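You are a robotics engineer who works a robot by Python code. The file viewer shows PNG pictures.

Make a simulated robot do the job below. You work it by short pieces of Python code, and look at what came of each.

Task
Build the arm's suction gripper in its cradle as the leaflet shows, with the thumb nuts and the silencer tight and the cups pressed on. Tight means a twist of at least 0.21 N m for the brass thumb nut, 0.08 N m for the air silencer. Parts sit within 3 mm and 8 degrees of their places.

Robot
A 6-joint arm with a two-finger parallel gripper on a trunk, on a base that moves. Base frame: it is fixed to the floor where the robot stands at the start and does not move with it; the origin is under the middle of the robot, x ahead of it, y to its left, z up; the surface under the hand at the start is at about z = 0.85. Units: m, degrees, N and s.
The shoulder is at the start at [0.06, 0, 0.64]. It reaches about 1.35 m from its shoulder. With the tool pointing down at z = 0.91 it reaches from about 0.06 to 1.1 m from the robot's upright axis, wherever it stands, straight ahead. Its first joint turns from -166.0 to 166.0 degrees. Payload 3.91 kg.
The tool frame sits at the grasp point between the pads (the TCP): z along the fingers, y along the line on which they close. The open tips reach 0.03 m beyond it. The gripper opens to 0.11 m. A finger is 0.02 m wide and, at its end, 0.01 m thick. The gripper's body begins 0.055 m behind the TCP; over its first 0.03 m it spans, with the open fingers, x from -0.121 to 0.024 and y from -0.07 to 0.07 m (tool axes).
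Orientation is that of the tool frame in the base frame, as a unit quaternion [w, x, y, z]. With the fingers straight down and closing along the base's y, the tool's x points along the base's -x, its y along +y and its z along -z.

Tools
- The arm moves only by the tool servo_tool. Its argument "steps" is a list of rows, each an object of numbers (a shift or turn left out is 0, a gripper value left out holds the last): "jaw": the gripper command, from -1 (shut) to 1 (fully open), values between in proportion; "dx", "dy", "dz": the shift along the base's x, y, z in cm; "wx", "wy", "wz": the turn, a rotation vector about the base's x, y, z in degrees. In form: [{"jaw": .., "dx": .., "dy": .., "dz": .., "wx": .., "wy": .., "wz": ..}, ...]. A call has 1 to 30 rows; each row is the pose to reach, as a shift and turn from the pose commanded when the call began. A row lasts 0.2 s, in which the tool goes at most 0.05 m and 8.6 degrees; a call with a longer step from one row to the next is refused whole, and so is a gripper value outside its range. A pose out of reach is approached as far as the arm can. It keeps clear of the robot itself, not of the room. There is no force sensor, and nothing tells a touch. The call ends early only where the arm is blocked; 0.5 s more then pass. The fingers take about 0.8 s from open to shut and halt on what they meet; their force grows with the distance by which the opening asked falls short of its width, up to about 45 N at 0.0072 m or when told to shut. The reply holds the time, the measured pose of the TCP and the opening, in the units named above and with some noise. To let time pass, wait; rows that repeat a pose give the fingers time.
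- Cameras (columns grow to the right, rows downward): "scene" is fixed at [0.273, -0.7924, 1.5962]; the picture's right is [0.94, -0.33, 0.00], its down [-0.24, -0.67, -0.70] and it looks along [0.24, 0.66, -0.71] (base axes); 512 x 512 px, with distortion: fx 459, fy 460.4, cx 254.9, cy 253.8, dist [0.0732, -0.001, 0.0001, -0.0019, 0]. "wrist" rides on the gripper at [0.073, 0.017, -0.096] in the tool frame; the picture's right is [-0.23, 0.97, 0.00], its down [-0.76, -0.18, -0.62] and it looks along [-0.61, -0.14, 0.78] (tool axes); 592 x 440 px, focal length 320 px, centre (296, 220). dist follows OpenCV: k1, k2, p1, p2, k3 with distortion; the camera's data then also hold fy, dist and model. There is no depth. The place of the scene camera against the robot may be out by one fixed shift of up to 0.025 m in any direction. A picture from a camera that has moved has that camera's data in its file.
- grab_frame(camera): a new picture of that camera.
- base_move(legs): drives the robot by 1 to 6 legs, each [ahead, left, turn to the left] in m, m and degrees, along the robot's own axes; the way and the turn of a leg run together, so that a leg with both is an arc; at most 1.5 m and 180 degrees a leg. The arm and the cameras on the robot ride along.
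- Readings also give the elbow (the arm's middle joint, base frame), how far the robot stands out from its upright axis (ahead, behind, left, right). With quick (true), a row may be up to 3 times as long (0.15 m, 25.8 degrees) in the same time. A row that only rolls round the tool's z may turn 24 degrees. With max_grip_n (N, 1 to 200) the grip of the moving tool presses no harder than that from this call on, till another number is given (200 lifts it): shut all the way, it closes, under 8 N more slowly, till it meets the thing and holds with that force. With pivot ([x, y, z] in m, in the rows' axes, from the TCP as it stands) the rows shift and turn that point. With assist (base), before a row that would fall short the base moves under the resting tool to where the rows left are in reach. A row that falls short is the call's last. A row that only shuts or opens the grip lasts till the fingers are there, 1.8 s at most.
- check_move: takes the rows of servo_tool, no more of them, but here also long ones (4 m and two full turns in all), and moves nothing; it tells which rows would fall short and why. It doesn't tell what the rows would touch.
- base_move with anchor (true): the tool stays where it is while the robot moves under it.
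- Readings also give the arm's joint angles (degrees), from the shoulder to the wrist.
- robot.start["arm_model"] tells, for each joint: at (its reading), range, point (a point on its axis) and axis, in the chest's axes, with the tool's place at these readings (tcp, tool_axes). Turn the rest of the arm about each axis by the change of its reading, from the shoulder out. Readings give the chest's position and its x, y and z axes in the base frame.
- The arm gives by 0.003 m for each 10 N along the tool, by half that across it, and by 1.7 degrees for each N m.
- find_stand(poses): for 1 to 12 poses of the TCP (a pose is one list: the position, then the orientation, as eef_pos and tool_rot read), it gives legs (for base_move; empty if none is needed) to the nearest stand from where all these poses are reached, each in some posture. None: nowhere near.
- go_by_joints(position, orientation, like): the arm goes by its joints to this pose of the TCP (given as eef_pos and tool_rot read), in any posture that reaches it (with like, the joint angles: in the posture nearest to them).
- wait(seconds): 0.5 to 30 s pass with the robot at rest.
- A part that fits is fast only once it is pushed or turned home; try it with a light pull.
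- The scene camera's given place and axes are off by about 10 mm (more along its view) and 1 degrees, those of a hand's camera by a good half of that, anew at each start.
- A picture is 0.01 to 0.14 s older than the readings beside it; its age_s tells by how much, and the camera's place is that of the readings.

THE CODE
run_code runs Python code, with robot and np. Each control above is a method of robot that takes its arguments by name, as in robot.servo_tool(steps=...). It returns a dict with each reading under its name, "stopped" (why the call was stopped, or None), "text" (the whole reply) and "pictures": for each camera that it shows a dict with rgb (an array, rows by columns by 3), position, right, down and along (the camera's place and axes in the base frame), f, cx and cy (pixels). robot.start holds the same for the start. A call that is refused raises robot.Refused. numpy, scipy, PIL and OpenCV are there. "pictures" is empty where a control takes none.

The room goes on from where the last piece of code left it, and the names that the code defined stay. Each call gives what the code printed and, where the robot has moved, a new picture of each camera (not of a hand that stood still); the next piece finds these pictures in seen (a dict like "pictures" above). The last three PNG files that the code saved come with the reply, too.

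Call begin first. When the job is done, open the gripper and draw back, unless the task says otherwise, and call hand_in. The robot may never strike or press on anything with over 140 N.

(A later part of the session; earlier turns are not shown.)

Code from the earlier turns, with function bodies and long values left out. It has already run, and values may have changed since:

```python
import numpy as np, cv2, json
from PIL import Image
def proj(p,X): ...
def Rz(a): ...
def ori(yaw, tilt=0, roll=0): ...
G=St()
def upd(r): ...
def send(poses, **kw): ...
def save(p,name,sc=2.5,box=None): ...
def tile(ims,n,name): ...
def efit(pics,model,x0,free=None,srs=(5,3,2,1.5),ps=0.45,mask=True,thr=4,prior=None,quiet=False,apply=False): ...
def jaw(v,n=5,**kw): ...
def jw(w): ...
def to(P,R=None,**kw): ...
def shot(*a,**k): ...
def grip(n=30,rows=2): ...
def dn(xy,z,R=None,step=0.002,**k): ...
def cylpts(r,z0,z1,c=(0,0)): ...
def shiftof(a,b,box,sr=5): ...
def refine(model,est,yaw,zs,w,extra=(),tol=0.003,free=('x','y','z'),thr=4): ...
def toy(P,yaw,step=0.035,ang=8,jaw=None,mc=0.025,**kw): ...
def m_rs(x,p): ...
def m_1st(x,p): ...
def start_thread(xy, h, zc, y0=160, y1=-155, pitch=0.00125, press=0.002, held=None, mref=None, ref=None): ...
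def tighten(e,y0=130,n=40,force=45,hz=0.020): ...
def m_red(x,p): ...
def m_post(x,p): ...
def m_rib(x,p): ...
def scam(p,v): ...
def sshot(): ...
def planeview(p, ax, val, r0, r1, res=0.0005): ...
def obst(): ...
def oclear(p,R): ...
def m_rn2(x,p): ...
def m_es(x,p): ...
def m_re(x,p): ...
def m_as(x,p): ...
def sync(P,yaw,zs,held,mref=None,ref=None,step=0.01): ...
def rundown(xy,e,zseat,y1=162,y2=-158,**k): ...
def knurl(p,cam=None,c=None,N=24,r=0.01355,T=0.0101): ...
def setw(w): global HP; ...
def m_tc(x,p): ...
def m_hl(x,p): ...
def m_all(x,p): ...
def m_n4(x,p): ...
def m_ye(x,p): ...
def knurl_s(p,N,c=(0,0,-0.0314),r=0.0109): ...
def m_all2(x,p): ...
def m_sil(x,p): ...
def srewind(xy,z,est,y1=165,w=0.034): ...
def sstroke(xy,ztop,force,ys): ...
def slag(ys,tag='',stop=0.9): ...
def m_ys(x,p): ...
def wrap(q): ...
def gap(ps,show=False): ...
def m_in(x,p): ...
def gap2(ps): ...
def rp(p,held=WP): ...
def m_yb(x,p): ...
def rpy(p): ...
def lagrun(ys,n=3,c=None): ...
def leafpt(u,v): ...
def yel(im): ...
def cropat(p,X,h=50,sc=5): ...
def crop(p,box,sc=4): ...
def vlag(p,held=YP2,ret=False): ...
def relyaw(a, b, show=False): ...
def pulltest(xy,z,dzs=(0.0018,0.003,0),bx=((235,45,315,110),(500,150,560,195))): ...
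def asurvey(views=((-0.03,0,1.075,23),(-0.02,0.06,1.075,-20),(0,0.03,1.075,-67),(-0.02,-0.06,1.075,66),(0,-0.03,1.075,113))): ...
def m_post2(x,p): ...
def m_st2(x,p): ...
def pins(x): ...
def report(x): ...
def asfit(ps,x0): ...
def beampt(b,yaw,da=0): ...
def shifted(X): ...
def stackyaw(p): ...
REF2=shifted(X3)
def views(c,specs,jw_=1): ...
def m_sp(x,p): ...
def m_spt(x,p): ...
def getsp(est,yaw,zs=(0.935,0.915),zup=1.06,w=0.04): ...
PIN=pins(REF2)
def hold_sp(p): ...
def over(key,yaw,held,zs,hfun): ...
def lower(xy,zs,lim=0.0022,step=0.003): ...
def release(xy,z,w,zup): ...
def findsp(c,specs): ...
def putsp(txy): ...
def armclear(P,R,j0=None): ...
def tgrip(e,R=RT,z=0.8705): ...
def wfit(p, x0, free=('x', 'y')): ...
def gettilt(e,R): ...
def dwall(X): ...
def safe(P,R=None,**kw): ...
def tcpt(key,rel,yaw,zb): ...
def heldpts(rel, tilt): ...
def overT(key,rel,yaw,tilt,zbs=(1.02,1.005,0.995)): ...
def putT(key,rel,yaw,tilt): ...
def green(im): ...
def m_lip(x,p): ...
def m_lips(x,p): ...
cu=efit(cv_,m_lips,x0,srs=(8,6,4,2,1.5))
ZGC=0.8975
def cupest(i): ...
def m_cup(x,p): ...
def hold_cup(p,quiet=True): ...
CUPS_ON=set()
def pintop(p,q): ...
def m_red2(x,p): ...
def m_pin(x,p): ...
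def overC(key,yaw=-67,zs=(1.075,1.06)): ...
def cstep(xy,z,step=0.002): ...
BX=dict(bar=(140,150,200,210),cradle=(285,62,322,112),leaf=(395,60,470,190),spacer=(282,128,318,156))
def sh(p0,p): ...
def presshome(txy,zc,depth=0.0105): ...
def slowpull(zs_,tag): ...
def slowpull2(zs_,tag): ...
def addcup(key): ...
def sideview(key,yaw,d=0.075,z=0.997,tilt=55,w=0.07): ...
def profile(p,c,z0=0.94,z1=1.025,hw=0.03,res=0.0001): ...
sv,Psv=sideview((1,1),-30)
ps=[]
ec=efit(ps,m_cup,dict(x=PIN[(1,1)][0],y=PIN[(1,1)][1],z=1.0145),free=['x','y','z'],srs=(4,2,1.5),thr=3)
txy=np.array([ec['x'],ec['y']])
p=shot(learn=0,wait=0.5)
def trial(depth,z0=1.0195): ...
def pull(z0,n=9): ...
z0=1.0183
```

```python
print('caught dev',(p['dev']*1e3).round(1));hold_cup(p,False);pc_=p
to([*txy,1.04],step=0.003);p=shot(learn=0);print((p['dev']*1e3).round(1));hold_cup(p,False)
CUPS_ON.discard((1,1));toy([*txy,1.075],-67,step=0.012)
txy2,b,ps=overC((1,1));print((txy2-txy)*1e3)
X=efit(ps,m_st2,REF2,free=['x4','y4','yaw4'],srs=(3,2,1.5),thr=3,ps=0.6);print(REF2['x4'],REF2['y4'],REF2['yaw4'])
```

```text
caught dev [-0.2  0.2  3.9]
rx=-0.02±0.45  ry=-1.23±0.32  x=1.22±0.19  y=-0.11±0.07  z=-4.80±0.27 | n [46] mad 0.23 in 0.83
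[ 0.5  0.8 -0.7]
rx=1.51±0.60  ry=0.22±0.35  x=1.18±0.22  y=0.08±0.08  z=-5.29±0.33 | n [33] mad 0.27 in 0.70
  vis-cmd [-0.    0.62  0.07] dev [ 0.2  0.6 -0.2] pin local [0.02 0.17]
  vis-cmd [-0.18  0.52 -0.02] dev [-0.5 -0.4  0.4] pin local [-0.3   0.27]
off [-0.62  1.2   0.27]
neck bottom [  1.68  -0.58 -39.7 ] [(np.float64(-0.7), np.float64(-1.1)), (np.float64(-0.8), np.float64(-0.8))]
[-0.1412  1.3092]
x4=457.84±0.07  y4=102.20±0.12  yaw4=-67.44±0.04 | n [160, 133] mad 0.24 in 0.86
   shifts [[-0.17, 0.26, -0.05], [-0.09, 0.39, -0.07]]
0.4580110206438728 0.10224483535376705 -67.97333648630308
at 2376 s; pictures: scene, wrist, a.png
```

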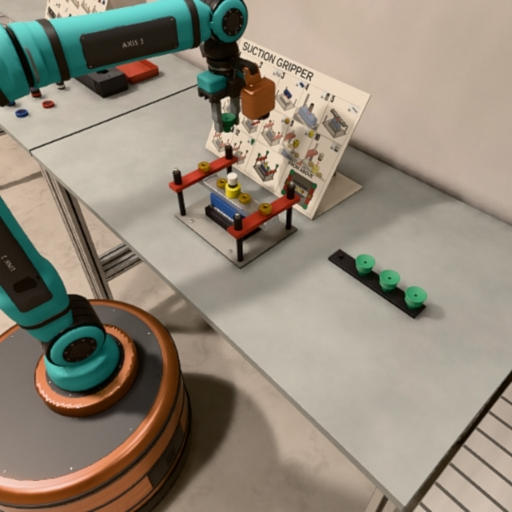

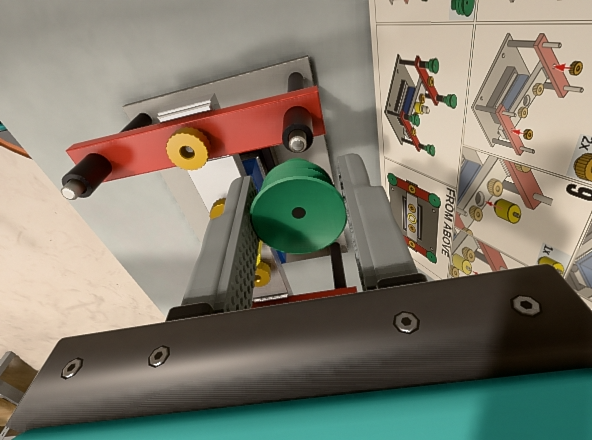

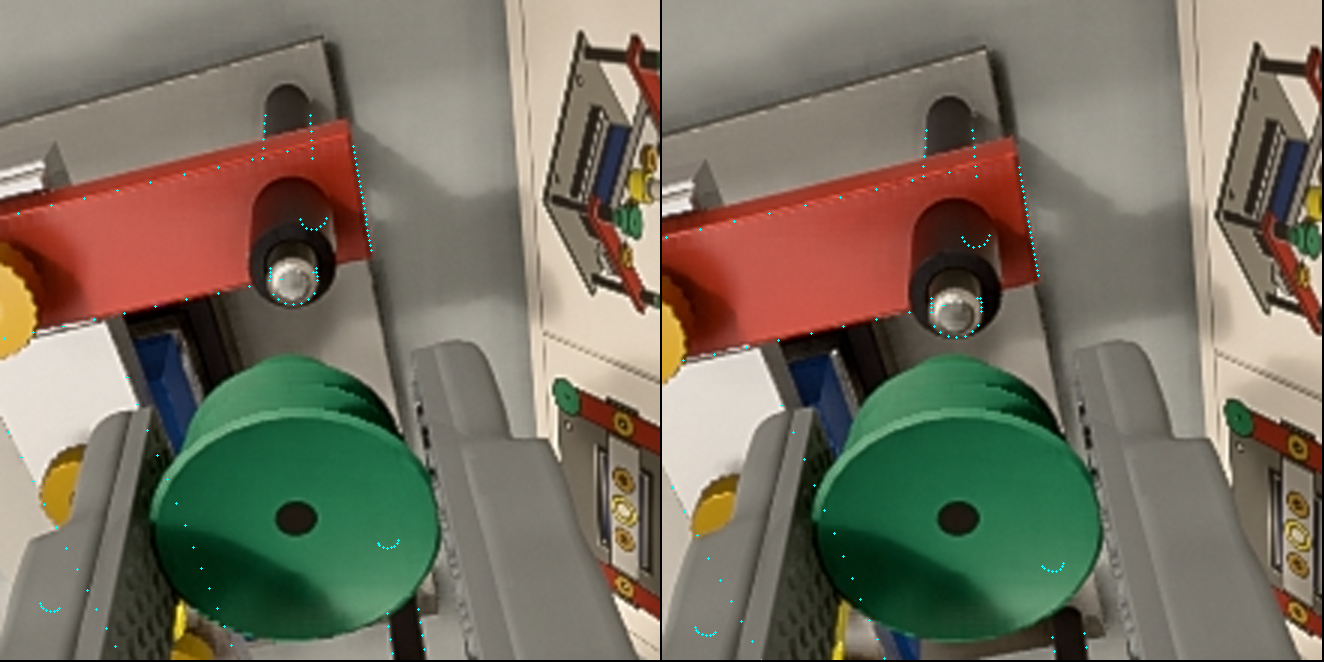

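```python
def putcup(txy,depth=0.009):
    to([*txy,1.036],step=0.008)
    for z in np.arange(1.030,1.0145,-0.0015):
        p=cstep(txy,z);zb=z+p['dev'][2]+p['h']['b'][2]
        if p['dev'][2]>0.003 or max(abs(p['h']['rx']),abs(p['h']['ry']))>3.5: break
    assert zb<0.9808,'not down'
    zc=z+p['dev'][2];grip(30,2)
    for d in(0.006,depth): p=cstep(txy,zc-d)
    upd(robot.wait(seconds=1.0));to([*txy,zc-0.001],step=0.0015);jaw(jw(0.052),5);return shot(learn=0,wait=0.6),zc
txy=txy2;p,zc=putcup(txy);CUPS_ON.add((1,1));h=hold_cup(p,False)
```

```text
z 1030.0 dev [-0.3  0.3 -0.2]  neck bottom z 990.0  in hand x 1.19 z -4.77 rx -0.2 ry -1.2 w 38.1
z 1028.5 dev [-0.4  1.2  0.2]  neck bottom z 988.9  in hand x 1.16 z -4.72 rx -0.1 ry -1.4 w 38.1
z 1027.0 dev [-0.3  0.1  0.3]  neck bottom z 987.7  in hand x 1.11 z -4.63 rx -0.2 ry -1.3 w 38.1
z 1025.5 dev [-0.3  0.3  1.6]  neck bottom z 987.4  in hand x 1.15 z -4.71 rx -0.1 ry -1.4 w 38.1
z 1024.0 dev [-0.3 -0.5  1.4]  neck bottom z 984.9  in hand x 1.40 z -5.50 rx 1.3 ry -0.2 w 38.1
z 1022.5 dev [-0.1  0.6 -0.2]  neck bottom z 982.4  in hand x 1.19 z -4.94 rx 0.5 ry -1.3 w 38.1
z 1021.0 dev [0.6 1.  0.4]  neck bottom z 981.8  in hand x 1.13 z -4.67 rx -0.2 ry -2.0 w 38.1
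z 1019.5 dev [0.3 0.1 0.3]  neck bottom z 979.7  in hand x 1.30 z -5.07 rx 0.1 ry -1.5 w 38.1
z 1018.0 dev [ 0.1 -1.5 -0.2]  neck bottom z 978.1  in hand x 1.18 z -4.77 rx -0.1 ry -1.9 w 38.1
z 1016.5 dev [ 0.2 -1.5  1.2]  neck bottom z 977.9  in hand x 1.23 z -4.85 rx 0.0 ry -1.8 w 38.1
z 1015.0 dev [-0.7 -0.9  3.1]  neck bottom z 978.4  in hand x 1.16 z -4.70 rx -0.1 ry -1.6 w 38.1
z 1012.1 dev [-0.7 -0.9  6. ]  neck bottom z 978.3  in hand x 1.24 z -4.85 rx -0.2 ry -1.2 w 38.1
z 1009.1 dev [-0.6 -0.9  9. ]  neck bottom z 978.3  in hand x 1.24 z -4.84 rx 0.3 ry -1.5 w 38.1
rx=5.05±0.62  ry=-2.76±0.54  x=-0.37±0.18  y=0.19±0.08  z=-5.54±0.28 | n [31] mad 0.47 in 0.71
at 2399 s; pictures: scene, wrist
```

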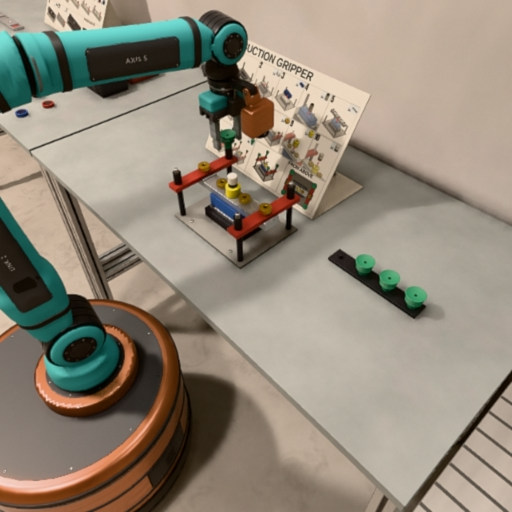

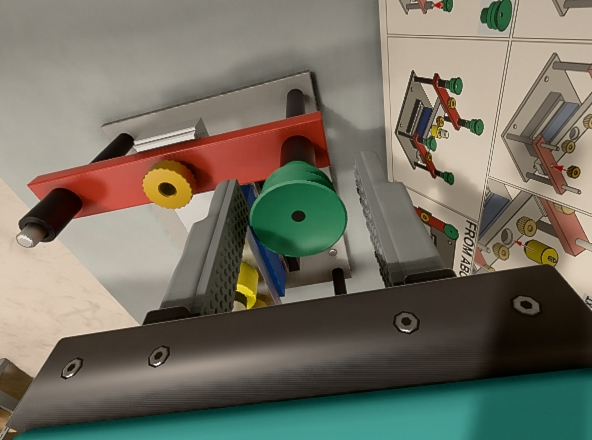

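```python
def cupfit(p,z=1.0145,xy=None):
    xy=p['P'][:2] if xy is None else xy
    q=dict(p);e=efit([q],m_cup,dict(x=xy[0],y=xy[1],z=z),free=['x','y','z'],srs=(7,4,2,1.5),thr=3,ps=0,quiet=True,prior={'z':0.001});return np.array([e['x'],e['y'],e['z']])
c=cupfit(p);print('cup - TCP',((c-p['P'])*1e3).round(2),'cup-pin',((c[:2]-PIN[(1,1)])*1e3).round(2),c[2])
def lightpull(xy,z,force,lift=0.006):
    to([*xy,z+0.004],step=0.003);to([*xy,z],step=0.002);pa=shot(learn=0,wait=0.5);ca=cupfit(pa)
    G.jaw=-1;send([(G.p,G.R,-1)]*2,max_grip_n=force);upd(robot.wait(seconds=2.5));pb=shot(learn=0,wait=0.5);cb=cupfit(pb)
    to([*xy,z+lift],step=0.001);pc=shot(learn=0,wait=0.8)
    print('force',force,'w',pb['w'],pc['w'],'cup-TCP before',((ca-pa['P'])*1e3).round(1),'gripped',((cb-pb['P'])*1e3).round(1),'dev',(pc['dev']*1e3).round(1),'cup shift in picture',np.round(shiftof(pb,pc,(280,195,316,230),12),2),'spacer',np.round(shiftof(pb,pc,BX['spacer'],8),2))
    return pa,pb,pc
cxy=c[:2];T=lightpull(cxy,1.0185,2);tile([crop(q,(225,110,375,280),3) for q in T],3,'a.png')
```

```text
cup - TCP [-0.04 -1.2  -2.02] cup-pin [-0.41  0.41] 1.0152868198255676
force 2 w 0.0398 0.0398 cup-TCP before [-0.2  0.3 -2.9] gripped [-0.2  0.5 -2.8] dev [-0.6 -0.5 -0.8] cup shift in picture [-0.4  -7.88  0.98] spacer [-0.34 -4.21  0.97]
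at 2408 s; pictures: scene, wrist, a.png
```

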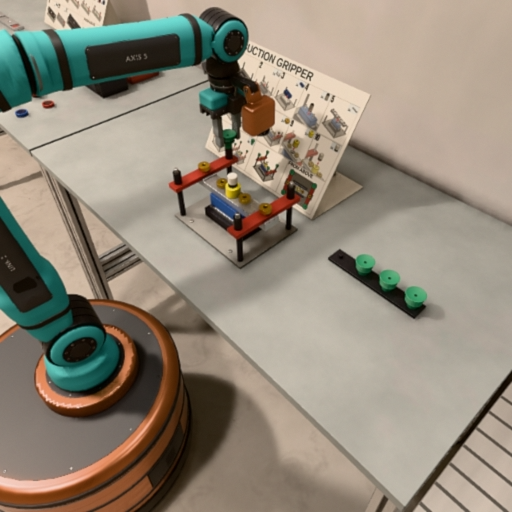

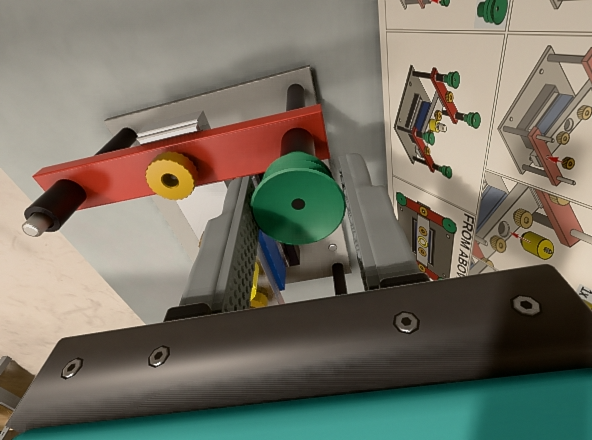

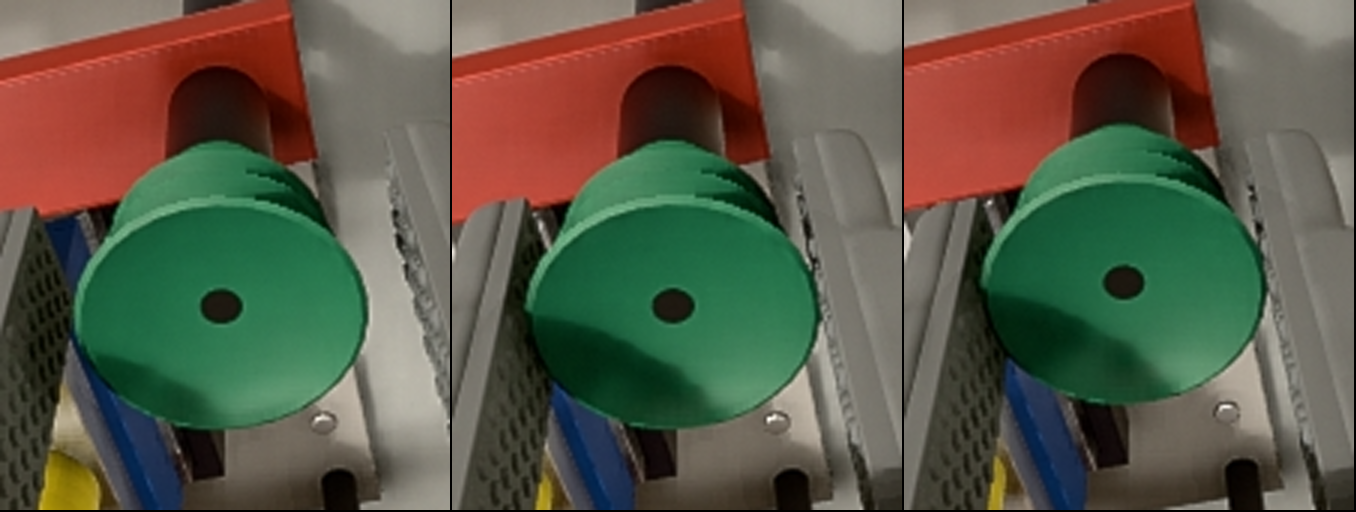

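```python
jaw(jw(0.058),4,max_grip_n=15);toy([*cxy,1.09],-67,step=0.015)
def gocup(i):
    e=cupest(i);setw(0.06);toy([e['x'],e['y'],1.085],-67,jaw=jw(0.058));toy([e['x'],e['y'],0.98],-67,step=0.03)
    assert min(oclear([e['x'],e['y'],z],ori(-67)).min() for z in(ZGC,0.92,0.95))>15
    e,ps=refine(m_cup,e,-67,(0.945,0.925),0.058,free=('x','y'));to([e['x'],e['y'],ZGC],step=0.007);return e
e=gocup(1);exy=[e['x'],e['y']]
G.jaw=-1;send([(G.p,G.R,-1)]*2,max_grip_n=2);upd(robot.wait(seconds=3));pb=shot(learn=0,wait=0.5)
to([*exy,ZGC+0.004],step=0.001);pc=shot(learn=0);print(pb['w'],pc['w'],'cup shift in picture',np.round(shiftof(pb,pc,(280,195,316,230),12),2),'strip/table',np.round(shiftof(pb,pc,(245,60,335,150),8),2))
tile([crop(q,(225,60,375,280),3) for q in(pb,pc)],3,'a.png')
```

```text
x=703.66±0.32  y=-243.04±0.33 | n [59, 59] mad 0.14 in 0.97
   shifts [[0.03, 0.07, -0.87], [-0.03, -0.07, -0.69]]
0.0388 0.0388 cup shift in picture [0.   0.01 1.  ] strip/table [ 0.14 -2.09  0.94]
at 2428 s; pictures: scene, wrist, a.png
```

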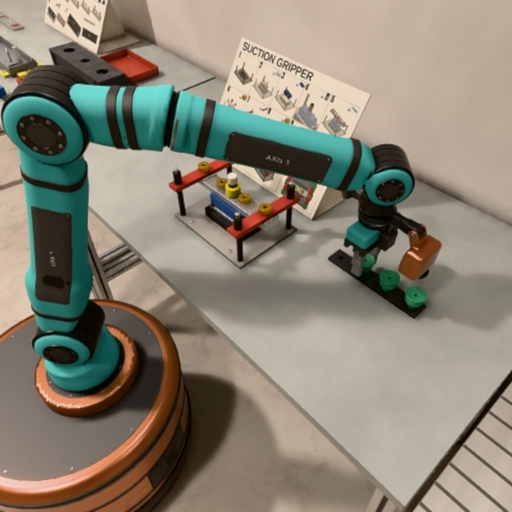

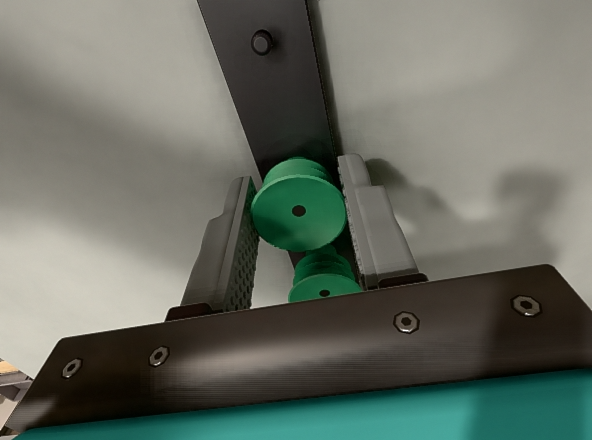

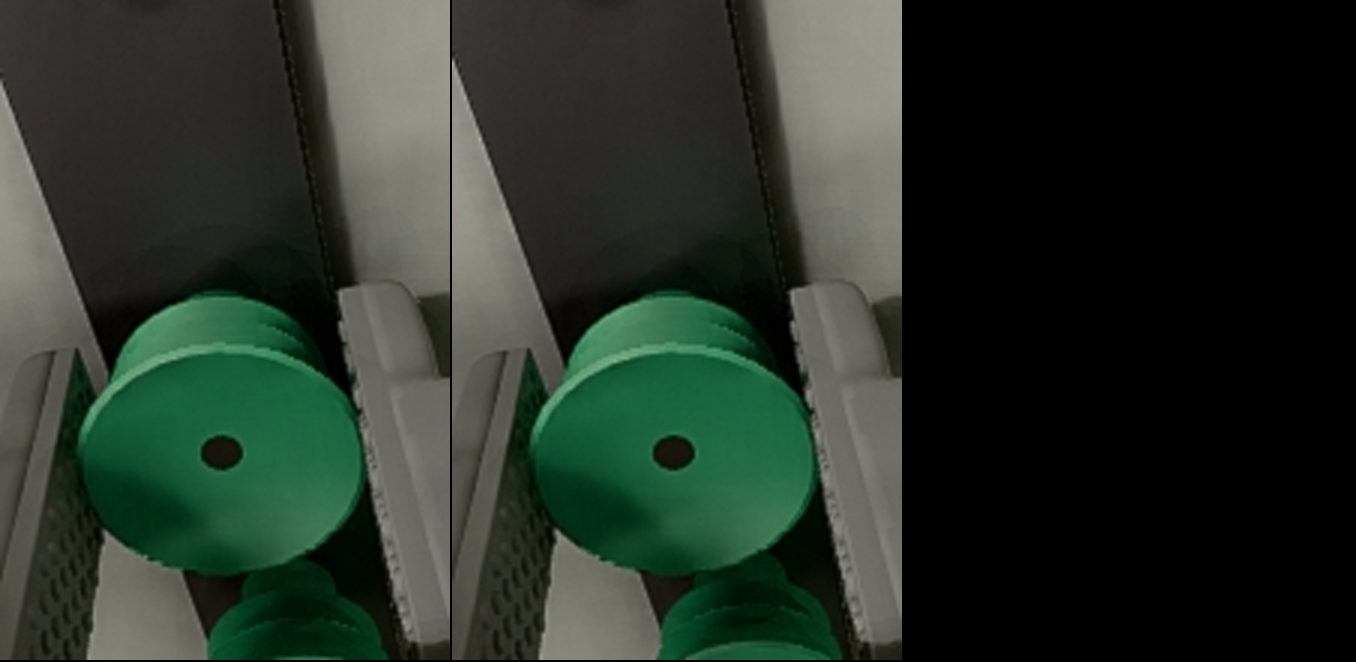

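```python
print(grip(15,2));to([*exy,ZGC+0.03],step=0.005);toy([*exy,1.085],-67,step=0.025)
toy([*PIN[(-1,1)],1.085],-67,step=0.03)
def refit_bar(key,ps):
    k='4' if key[1]>0 else '5'
    X=efit(ps,m_st2,REF2,free=['x'+k,'y'+k,'yaw'+k],srs=(3,2,1.5),thr=3,ps=0.6,prior={'x'+k:0.0005,'y'+k:0.0005,'yaw'+k:0.4});print('pin moved by',((pins(X)[key]-PIN[key])*1e3).round(2));return X
txy,b,ps=overC((-1,1));X=refit_bar((-1,1),ps)
```

```text
0.0383
  vis-cmd [-1.02 -0.74  0.08] dev [ 0.3 -0.3  0.5] pin local [0.1  0.33]
  vis-cmd [-0.99 -0.87 -0.15] dev [-0.5  0.2 -0.3] pin local [0.32 0.1 ]
off [-1.6   0.64  0.26]
neck bottom [  0.74  -0.06 -40.06] [(np.float64(-0.0), np.float64(-0.3)), (np.float64(0.0), np.float64(-0.3))]
x4=457.99±0.07  y4=102.24±0.08  yaw4=-67.45±0.05 | n [165, 136] mad 0.19 in 0.91
   shifts [[-1.23, -0.47, -0.16], [-0.87, -0.85, -0.11]]
pin moved by [ 0.24 -0.64]
at 2441 s; pictures: scene, wrist, a.png
```

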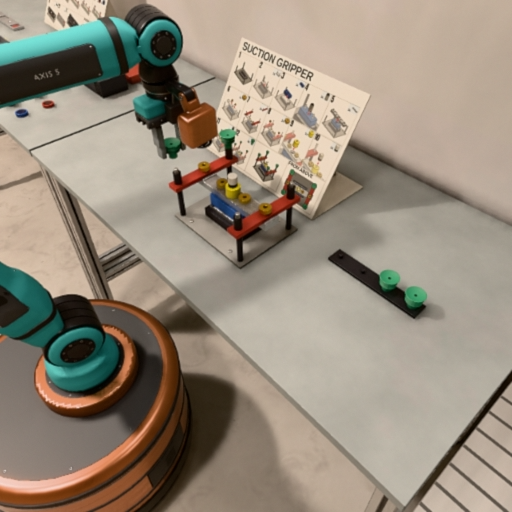

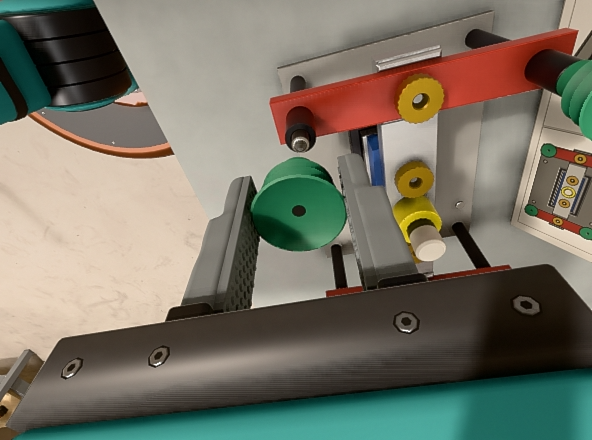

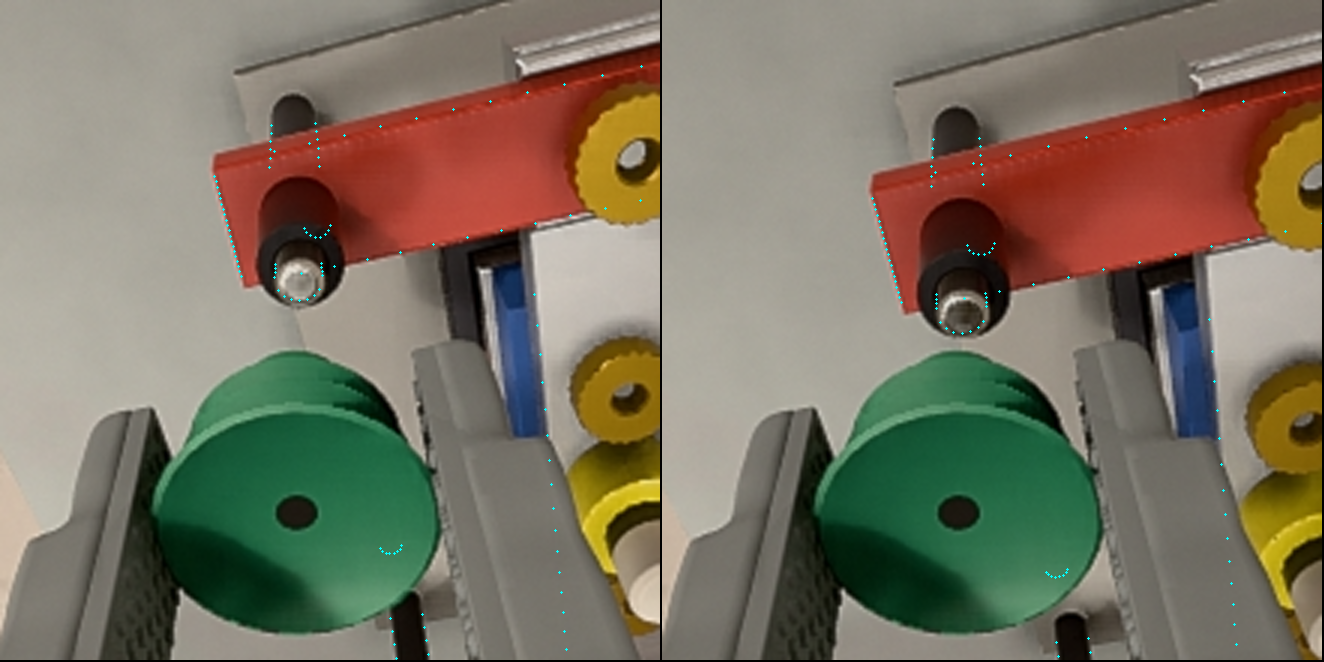

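```python
REF2['yaw4']=X['yaw4'];PIN=pins(REF2)
txy=txy+[0.0002,-0.0005]
p,zc=putcup(txy);addcup((-1,1));c=cupfit(p);print('cup-pin',((c[:2]-PIN[(-1,1)])*1e3).round(2),c[2])
toy([*txy,1.09],-67,step=0.015)
```

```text
z 1030.0 dev [1.4 0.8 0.5]  neck bottom z 990.5  in hand x 0.49 z -4.99 rx 0.2 ry -0.4 w 38.3
z 1028.5 dev [0.7 0.1 0.3]  neck bottom z 988.8  in hand x 0.53 z -5.04 rx 0.2 ry -0.5 w 38.3
z 1027.0 dev [-0.   0.7  1.3]  neck bottom z 988.3  in hand x 0.49 z -4.98 rx 0.2 ry -0.4 w 38.3
z 1025.5 dev [-0.2  0.8  2.4]  neck bottom z 988.0  in hand x 0.47 z -4.94 rx 0.1 ry -0.4 w 38.3
z 1024.0 dev [0.1 1.4 0.7]  neck bottom z 984.8  in hand x 0.38 z -4.86 rx 0.2 ry -1.4 w 38.3
z 1022.5 dev [ 1.3  0.9 -0.1]  neck bottom z 982.6  in hand x 0.36 z -4.84 rx 0.2 ry -1.4 w 38.3
z 1021.0 dev [ 1.3  0.8 -0.4]  neck bottom z 980.7  in hand x 0.42 z -4.90 rx 0.1 ry -0.8 w 38.3
z 1019.5 dev [1.3 0.7 1. ]  neck bottom z 980.6  in hand x 0.42 z -4.86 rx 0.1 ry -0.4 w 38.3
z 1018.0 dev [1.2 0.7 2.4]  neck bottom z 980.5  in hand x 0.44 z -4.89 rx 0.1 ry -0.4 w 38.3
z 1016.5 dev [0.8 1.3 3.6]  neck bottom z 980.2  in hand x 0.44 z -4.89 rx 0.0 ry -0.4 w 38.3
z 1014.1 dev [0.8 1.2 6. ]  neck bottom z 980.3  in hand x 0.45 z -4.91 rx 0.0 ry -0.3 w 38.4
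z 1011.1 dev [0.7 1.2 9. ]  neck bottom z 980.2  in hand x 0.44 z -4.90 rx 0.0 ry -0.4 w 38.4
cup-pin [-0.07  1.09] 1.0152511042453114
at 2464 s; pictures: scene, wrist
```

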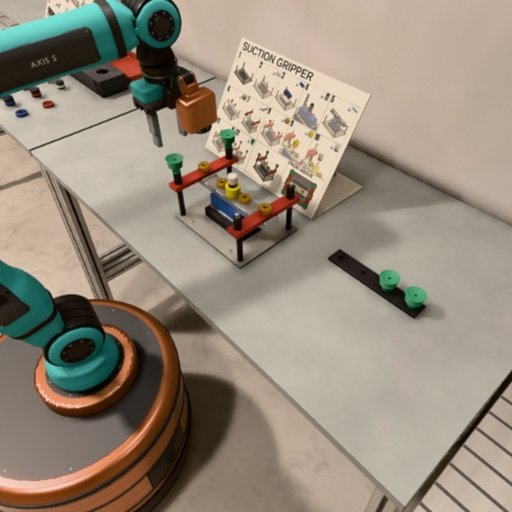

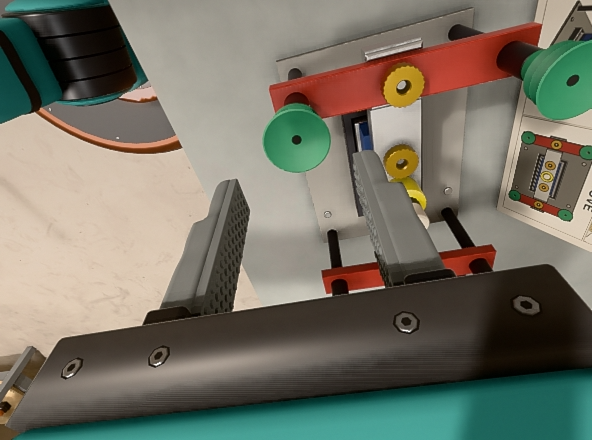

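```python
def fetchcup(i,key):
    e=gocup(i);exy=[e['x'],e['y']];w_=grip(15,3);print('width',w_);assert 0.037<w_<0.040
    to([*exy,ZGC+0.03],step=0.004);p=shot(learn=0);h=hold_cup(p,False);assert abs(h['z']+0.005)<0.002
    toy([*exy,1.085],-67,step=0.025);toy([*PIN[key],1.085],-67,step=0.03)
    txy,b,ps=overC(key);X=refit_bar(key,ps);return txy,X
txy,X=fetchcup(2,(1,-1));print(REF2['yaw5'])
```

```text
x=726.97±0.32  y=-298.09±0.33 | n [59, 58] mad 0.13 in 0.97
   shifts [[-0.04, -0.14, -0.55], [0.04, 0.14, -0.89]]
width 0.0386
rx=-0.83±0.43  ry=-0.22±0.26  x=1.03±0.14  y=-0.06±0.07  z=-5.12±0.21 | n [49] mad 0.16 in 0.94
  vis-cmd [ 0.46 -0.83 -0.4 ] dev [-0.4  0.4 -0.3] pin local [ 0.06 -0.96]
  vis-cmd [ 1.44 -0.9   0.51] dev [ 1.  -0.3  1.4] pin local [-0.17  0.19]
off [-0.4   0.06  0.2 ]
neck bottom [  1.45  -0.64 -40.41] [(np.float64(-0.6), np.float64(-0.4)), (np.float64(-1.2), np.float64(-0.3))]
x5=539.14±0.07  y5=-89.55±0.09  yaw5=-68.03±0.04 | n [141, 136] mad 0.22 in 0.88
   shifts [[0.2, -0.56, -0.37], [0.66, -0.38, -0.09]]
pin moved by [-0.51  0.62]
-68.11097919007779
at 2488 s; pictures: scene, wrist, a.png
```

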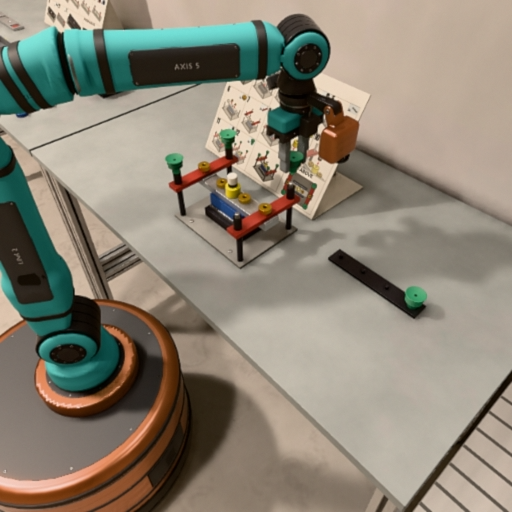

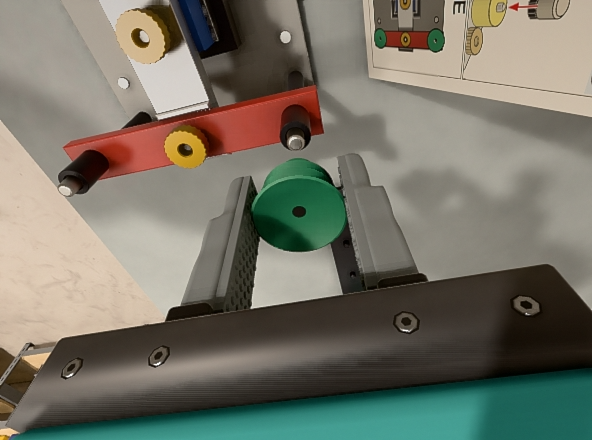

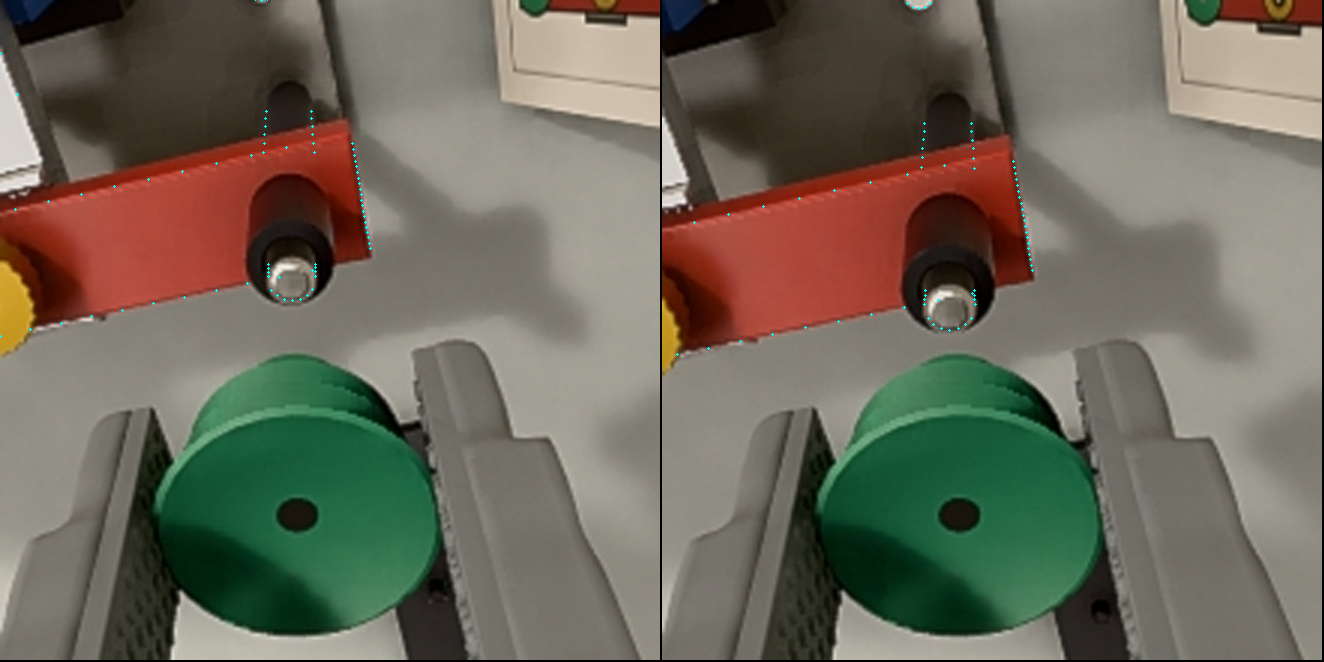

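```python
txy=txy+[-0.0003,0.0002]
p,zc=putcup(txy);addcup((1,-1));c=cupfit(p);print('cup-pin',((c[:2]-PIN[(1,-1)])*1e3).round(2),c[2])
toy([*txy,1.09],-67,step=0.015)
```

```text
z 1030.0 dev [-0.3  0.6  0.1]  neck bottom z 989.8  in hand x 1.14 z -5.33 rx -1.0 ry -0.2 w 38.6
z 1028.5 dev [-0.1  1.2  0.1]  neck bottom z 988.1  in hand x 1.22 z -5.48 rx -1.3 ry -0.1 w 38.6
z 1027.0 dev [-0.5  2.   0.1]  neck bottom z 986.7  in hand x 1.22 z -5.48 rx -1.2 ry -0.2 w 38.6
z 1025.5 dev [-0.1  0.3 -0.1]  neck bottom z 984.9  in hand x 1.20 z -5.46 rx -1.2 ry -0.1 w 38.6
z 1024.0 dev [-0.6  2.  -1.1]  neck bottom z 982.4  in hand x 1.19 z -5.52 rx -1.1 ry -1.7 w 38.6
z 1022.5 dev [ 0.5  1.4 -0.5]  neck bottom z 981.6  in hand x 1.17 z -5.39 rx -0.9 ry -2.3 w 38.6
z 1021.0 dev [-0.4  1.8  0.3]  neck bottom z 980.9  in hand x 1.14 z -5.36 rx -0.9 ry -2.3 w 38.6
z 1019.5 dev [-0.4  1.3  0.1]  neck bottom z 979.2  in hand x 1.18 z -5.44 rx -1.1 ry -2.2 w 38.6
z 1018.0 dev [-0.7  1.   2. ]  neck bottom z 980.0  in hand x 0.99 z -5.04 rx -0.3 ry -1.2 w 38.6
z 1016.5 dev [-0.7  0.8  3.5]  neck bottom z 980.0  in hand x 1.01 z -5.00 rx -0.3 ry -0.7 w 38.6
z 1014.0 dev [0.  0.8 5.6]  neck bottom z 979.4  in hand x 1.07 z -5.09 rx -0.4 ry -0.2 w 38.5
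z 1011.0 dev [-0.   0.8  8.5]  neck bottom z 979.3  in hand x 1.11 z -5.18 rx -0.6 ry -0.2 w 38.5
cup-pin [-0.16  0.5 ] 1.0155734095121436
at 2512 s; pictures: scene, wrist
```

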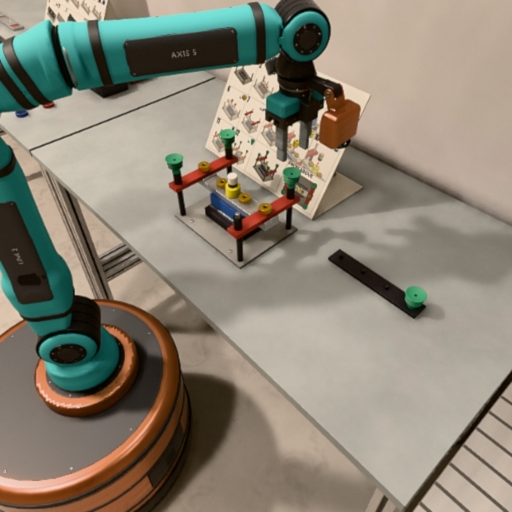

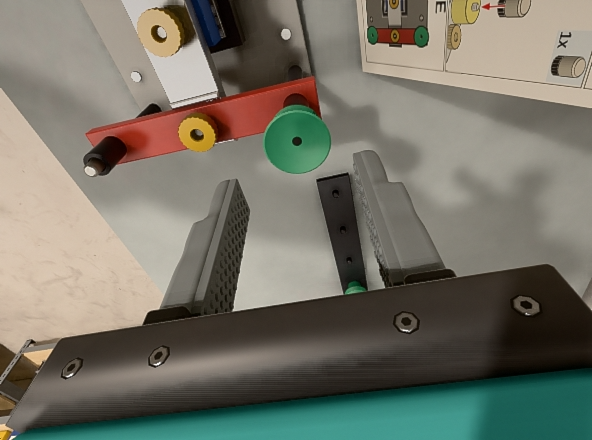

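```python
print(armclear([cu['x3'],cu['y3'],ZGC],ori(-67)))
txy,X=fetchcup(3,(-1,-1));print(REF2['yaw5'])
```

```text
({'table': 0.119, 'stack': 0.185, 'leaf': 0.328, 'hleaf': 0.224, 'low': 0.868, 'hand': 201.8}, array([27.0727, 18.5856,  0.    , 85.0683,  0.0253, 76.3397, 39.9273]))
x=751.83±0.32  y=-353.95±0.33 | n [58, 57] mad 0.13 in 0.97
   shifts [[-0.22, -0.02, -0.47], [0.22, 0.02, -0.6]]
width 0.0386
rx=-0.72±0.42  ry=-0.70±0.28  x=-0.22±0.16  y=-0.03±0.07  z=-4.93±0.23 | n [48] mad 0.13 in 0.96
  vis-cmd [-0.43 -0.32  0.23] dev [-0.9  1.  -0.6] pin local [ 0.47 -0.48]
  vis-cmd [-0.63 -0.68 -0.55] dev [-0.1  1.  -0.7] pin local [0.33 0.03]
off [-0.82  0.52  0.33]
neck bottom [  0.09  -0.21 -39.97] [(np.float64(-0.3), np.float64(-0.6)), (np.float64(-0.2), np.float64(-0.6))]
x5=539.51±0.08  y5=-89.54±0.08  yaw5=-67.85±0.04 | n [110, 103] mad 0.20 in 0.92
   shifts [[-0.24, -0.18, 0.4], [-0.64, -0.65, -0.39]]
pin moved by [0.02 0.2 ]
-68.11097919007779
at 2535 s; pictures: scene, wrist, a.png
```

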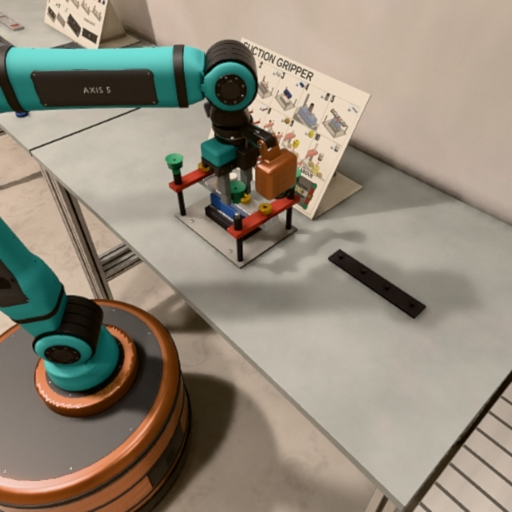

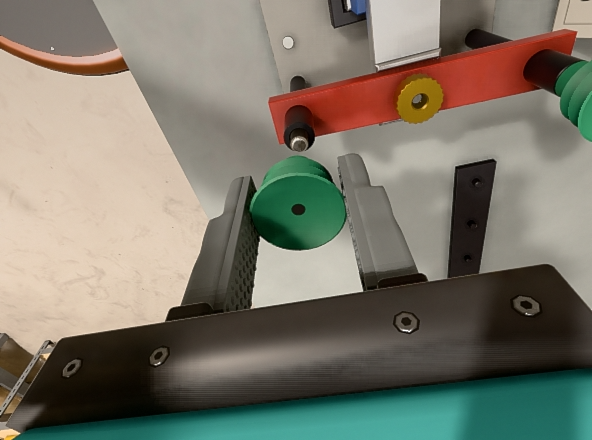

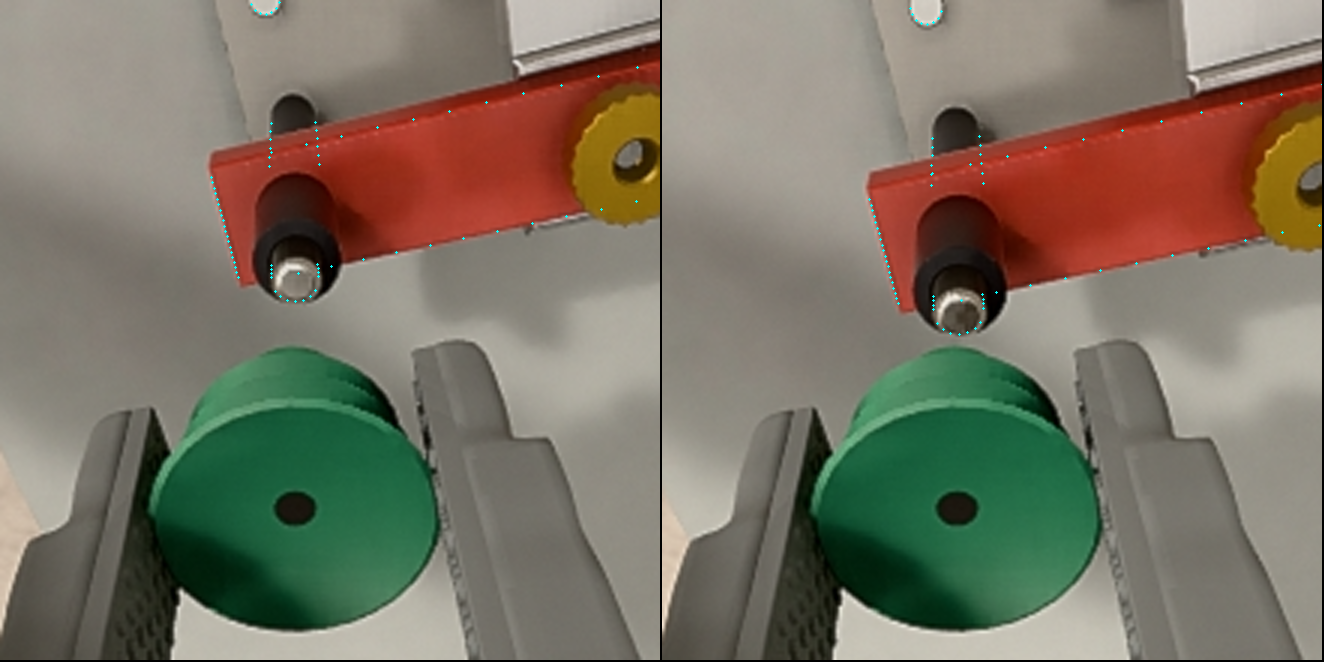

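```python
txy=txy+0.0006*np.array([0.39,-0.92])
p,zc=putcup(txy);addcup((-1,-1));c=cupfit(p);print('cup-pin',((c[:2]-PIN[(-1,-1)])*1e3).round(2),c[2])
T=lightpull(c[:2],1.0185,2);tile([crop(q,(225,110,375,280),3) for q in T],3,'a.png')
```

```text
z 1030.0 dev [0.6 1.9 0.3]  neck bottom z 990.4  in hand x -0.27 z -4.97 rx -0.2 ry -0.6 w 38.3
z 1028.5 dev [-0.1  0.5  0.8]  neck bottom z 989.4  in hand x -0.35 z -4.87 rx -0.2 ry -0.5 w 38.3
z 1027.0 dev [ 0.1  0.9 -0.3]  neck bottom z 986.8  in hand x -0.33 z -4.91 rx -0.2 ry -0.5 w 38.3
z 1025.5 dev [0.3 0.7 0.8]  neck bottom z 986.3  in hand x -0.32 z -4.93 rx -0.2 ry -0.5 w 38.3
z 1024.0 dev [0.7 1.2 0.2]  neck bottom z 984.2  in hand x -0.32 z -4.94 rx -0.1 ry -0.5 w 38.3
z 1022.5 dev [1.2 1.4 0.1]  neck bottom z 982.6  in hand x -0.28 z -4.99 rx -0.0 ry -0.5 w 38.3
z 1021.0 dev [0.1 1.  0.5]  neck bottom z 981.5  in hand x -0.29 z -4.98 rx -0.0 ry -0.5 w 38.3
z 1019.5 dev [ 0.2  1.  -0.2]  neck bottom z 979.5  in hand x -0.38 z -4.85 rx -0.0 ry -0.4 w 38.3
z 1018.0 dev [0.2 1.  1.3]  neck bottom z 979.4  in hand x -0.35 z -4.88 rx -0.0 ry -0.5 w 38.3
z 1016.5 dev [0.  0.9 2.7]  neck bottom z 979.3  in hand x -0.34 z -4.91 rx 0.0 ry -0.5 w 38.3
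z 1015.0 dev [0.  0.9 4.2]  neck bottom z 979.3  in hand x -0.35 z -4.89 rx -0.0 ry -0.4 w 38.3
z 1013.2 dev [0.3 1.9 6.4]  neck bottom z 979.7  in hand x -0.35 z -4.92 rx -0.0 ry -0.4 w 38.1
z 1010.2 dev [0.3 1.8 9.4]  neck bottom z 979.7  in hand x -0.33 z -4.94 rx 0.1 ry -0.4 w 38.1
cup-pin [0.41 1.02] 1.015002348342241
force 2 w 0.0391 0.0389 cup-TCP before [ 0.4 -0.4 -3.9] gripped [ 0.5 -0.7 -4.3] dev [-0.3  0.4  0. ] cup shift in picture [ 0.01 -0.39  0.98] spacer [-0.07 -3.38  0.98]
at 2565 s; pictures: scene, wrist, a.png
```

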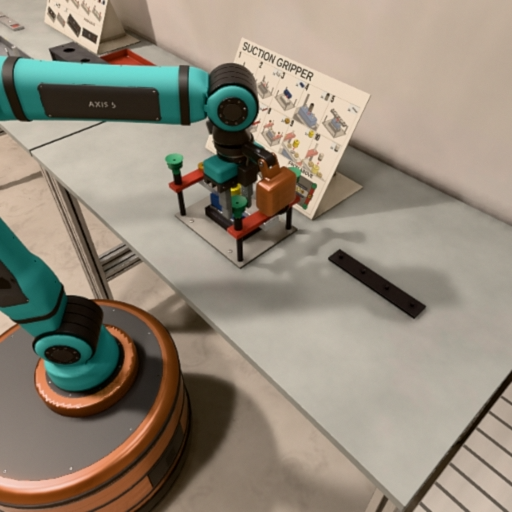

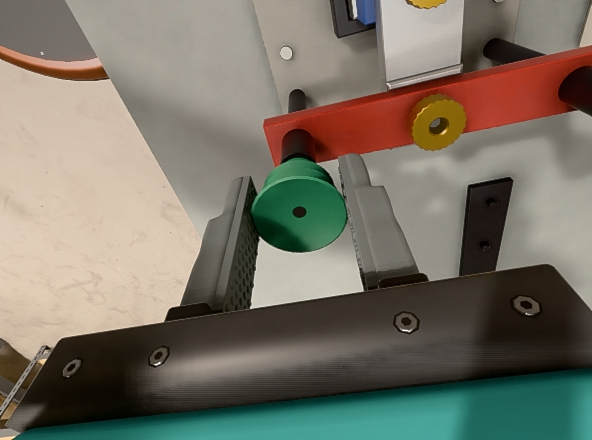

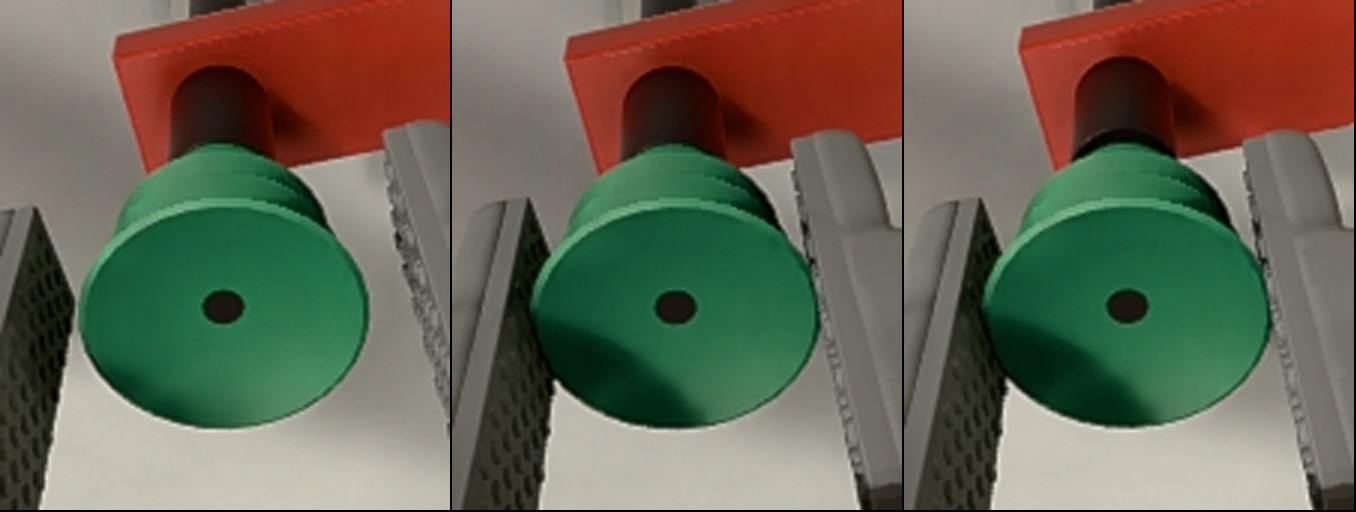

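```python
cxy=c[:2].copy();YD=Rz(-67)[:2,1]
def probe(cxy,z,off,force=1):
    to([*(cxy+off*YD),z],step=0.002);pa=shot(learn=0,wait=0.5);ca=cupfit(pa,xy=cxy)
    G.jaw=-1;send([(G.p,G.R,-1)]*2,max_grip_n=force);upd(robot.wait(seconds=3));pb=shot(learn=0,wait=0.5)
    jaw(jw(0.048),4,max_grip_n=10);pc=shot(learn=0,wait=0.6)
    u,v=proj(pa,ca[None])[0].round().astype(int);bx=(u-18,v-22,u+18,v+12)
    print('off %.1f (seen %.2f) lip z %.1f  w %.1f  cup moved px'%(off*1e3,(pa['P'][:2]-ca[:2])@YD*1e3,ca[2]*1e3,pb['w']*1e3),np.round(shiftof(pa,pb,bx,8)[:2],2),'after',np.round(shiftof(pa,pc,bx,8)[:2],2),'scene',np.round(shiftof(pa,pb,BX['spacer'])[:2],2))
to([*cxy,1.021],step=0.001);pb=shot(learn=0,wait=0.5);jaw(jw(0.048),4,max_grip_n=10);pa=shot(learn=0,wait=1.0)
print('on opening the cup moved',np.round(shiftof(pb,pa,(280,195,316,230),12),2),'lip z',cupfit(pb,1.017)[2],cupfit(pa,1.016)[2])
for off in(0.0013,-0.0013): probe(cxy,1.0205,off)
```

```text
on opening the cup moved [-1.04 -2.35  0.93] lip z 1.0167064595423871 1.0146057350817927
off 1.3 (seen 1.23) lip z 1015.0  w 39.3  cup moved px [2.72 0.16] after [0.86 1.07] scene [0.41 0.02]
off -1.3 (seen -1.62) lip z 1015.2  w 38.9  cup moved px [-3.55  0.37] after [-2.53 -0.9 ] scene [-2.64  0.61]
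at 2586 s; pictures: scene, wrist
```

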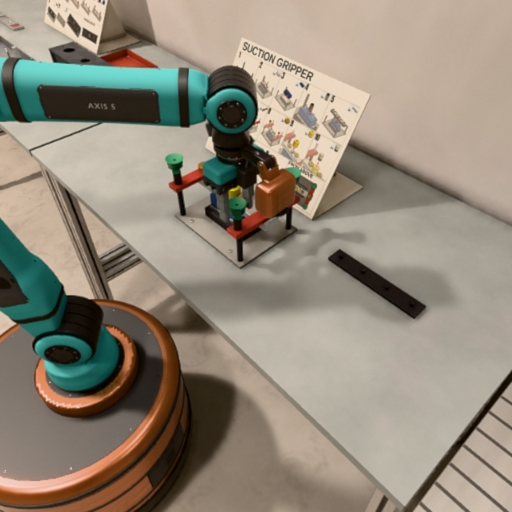

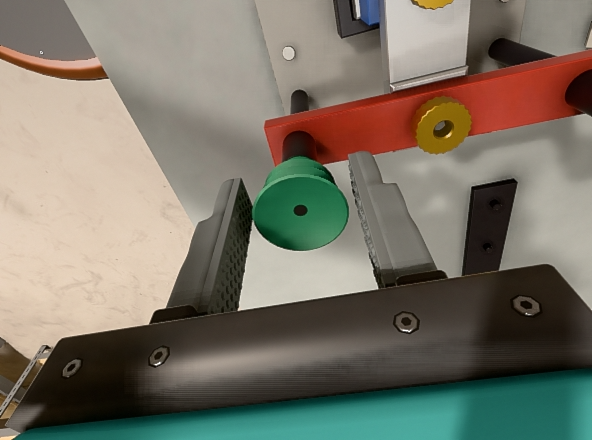

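```python
def tippress(cxy,depth=0.009,wopen=0.05):
    to([*cxy,1.056],step=0.012);G.jaw=jw(0.004);send([(G.p,G.R,G.jaw)]*6,max_grip_n=45)
    to([*cxy,1.047],step=0.004);zc=None
    for z in(1.0435,1.040):
        p=dn(cxy,z,step=0.0015)
    zc=z+p['dev'][2];print('contact TCP %.1f'%(zc*1e3))
    p=dn(cxy,zc-depth,step=0.0015);upd(robot.wait(seconds=1.0));p2=shot(learn=0,wait=0.5);print('   now %.1f'%((zc-depth+p2['dev'][2])*1e3))
    to([*cxy,1.056],step=0.003);jaw(jw(wopen),5);return p2
pp=tippress(cxy);to([*cxy,1.0205],step=0.008)
for off in(0.0008,-0.0008,0.0008): probe(cxy,1.0205,off)
save(pp,'a.png',1.5)
```

```text
z 1043.5 dev [-0.6  1.   1.6] rot [-0.05  0.13  0.01] w 0.0044
z 1040.0 dev [-0.7  1.   5. ] rot [-0.1   0.11  0.02] w 0.0044
contact TCP 1045.0
z 1036.0 dev [-0.7  1.7  8.1] rot [-0.09 -0.05 -0.01] w 0.0044
   now 1044.0
off 0.8 (seen 1.93) lip z 1014.7  w 39.4  cup moved px [ 4.24 -0.26] after [2.98 0.23] scene [ 3.52 -0.02]
off -0.8 (seen -0.57) lip z 1014.8  w 39.3  cup moved px [-1.07  0.61] after [-0.74  0.07] scene [-1.02  0.37]
off 0.8 (seen 1.32) lip z 1014.9  w 39.6  cup moved px [ 2.57 -0.97] after [1.81 0.13] scene [ 2.19 -0.74]
at 2624 s; pictures: scene, wrist, a.png
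```

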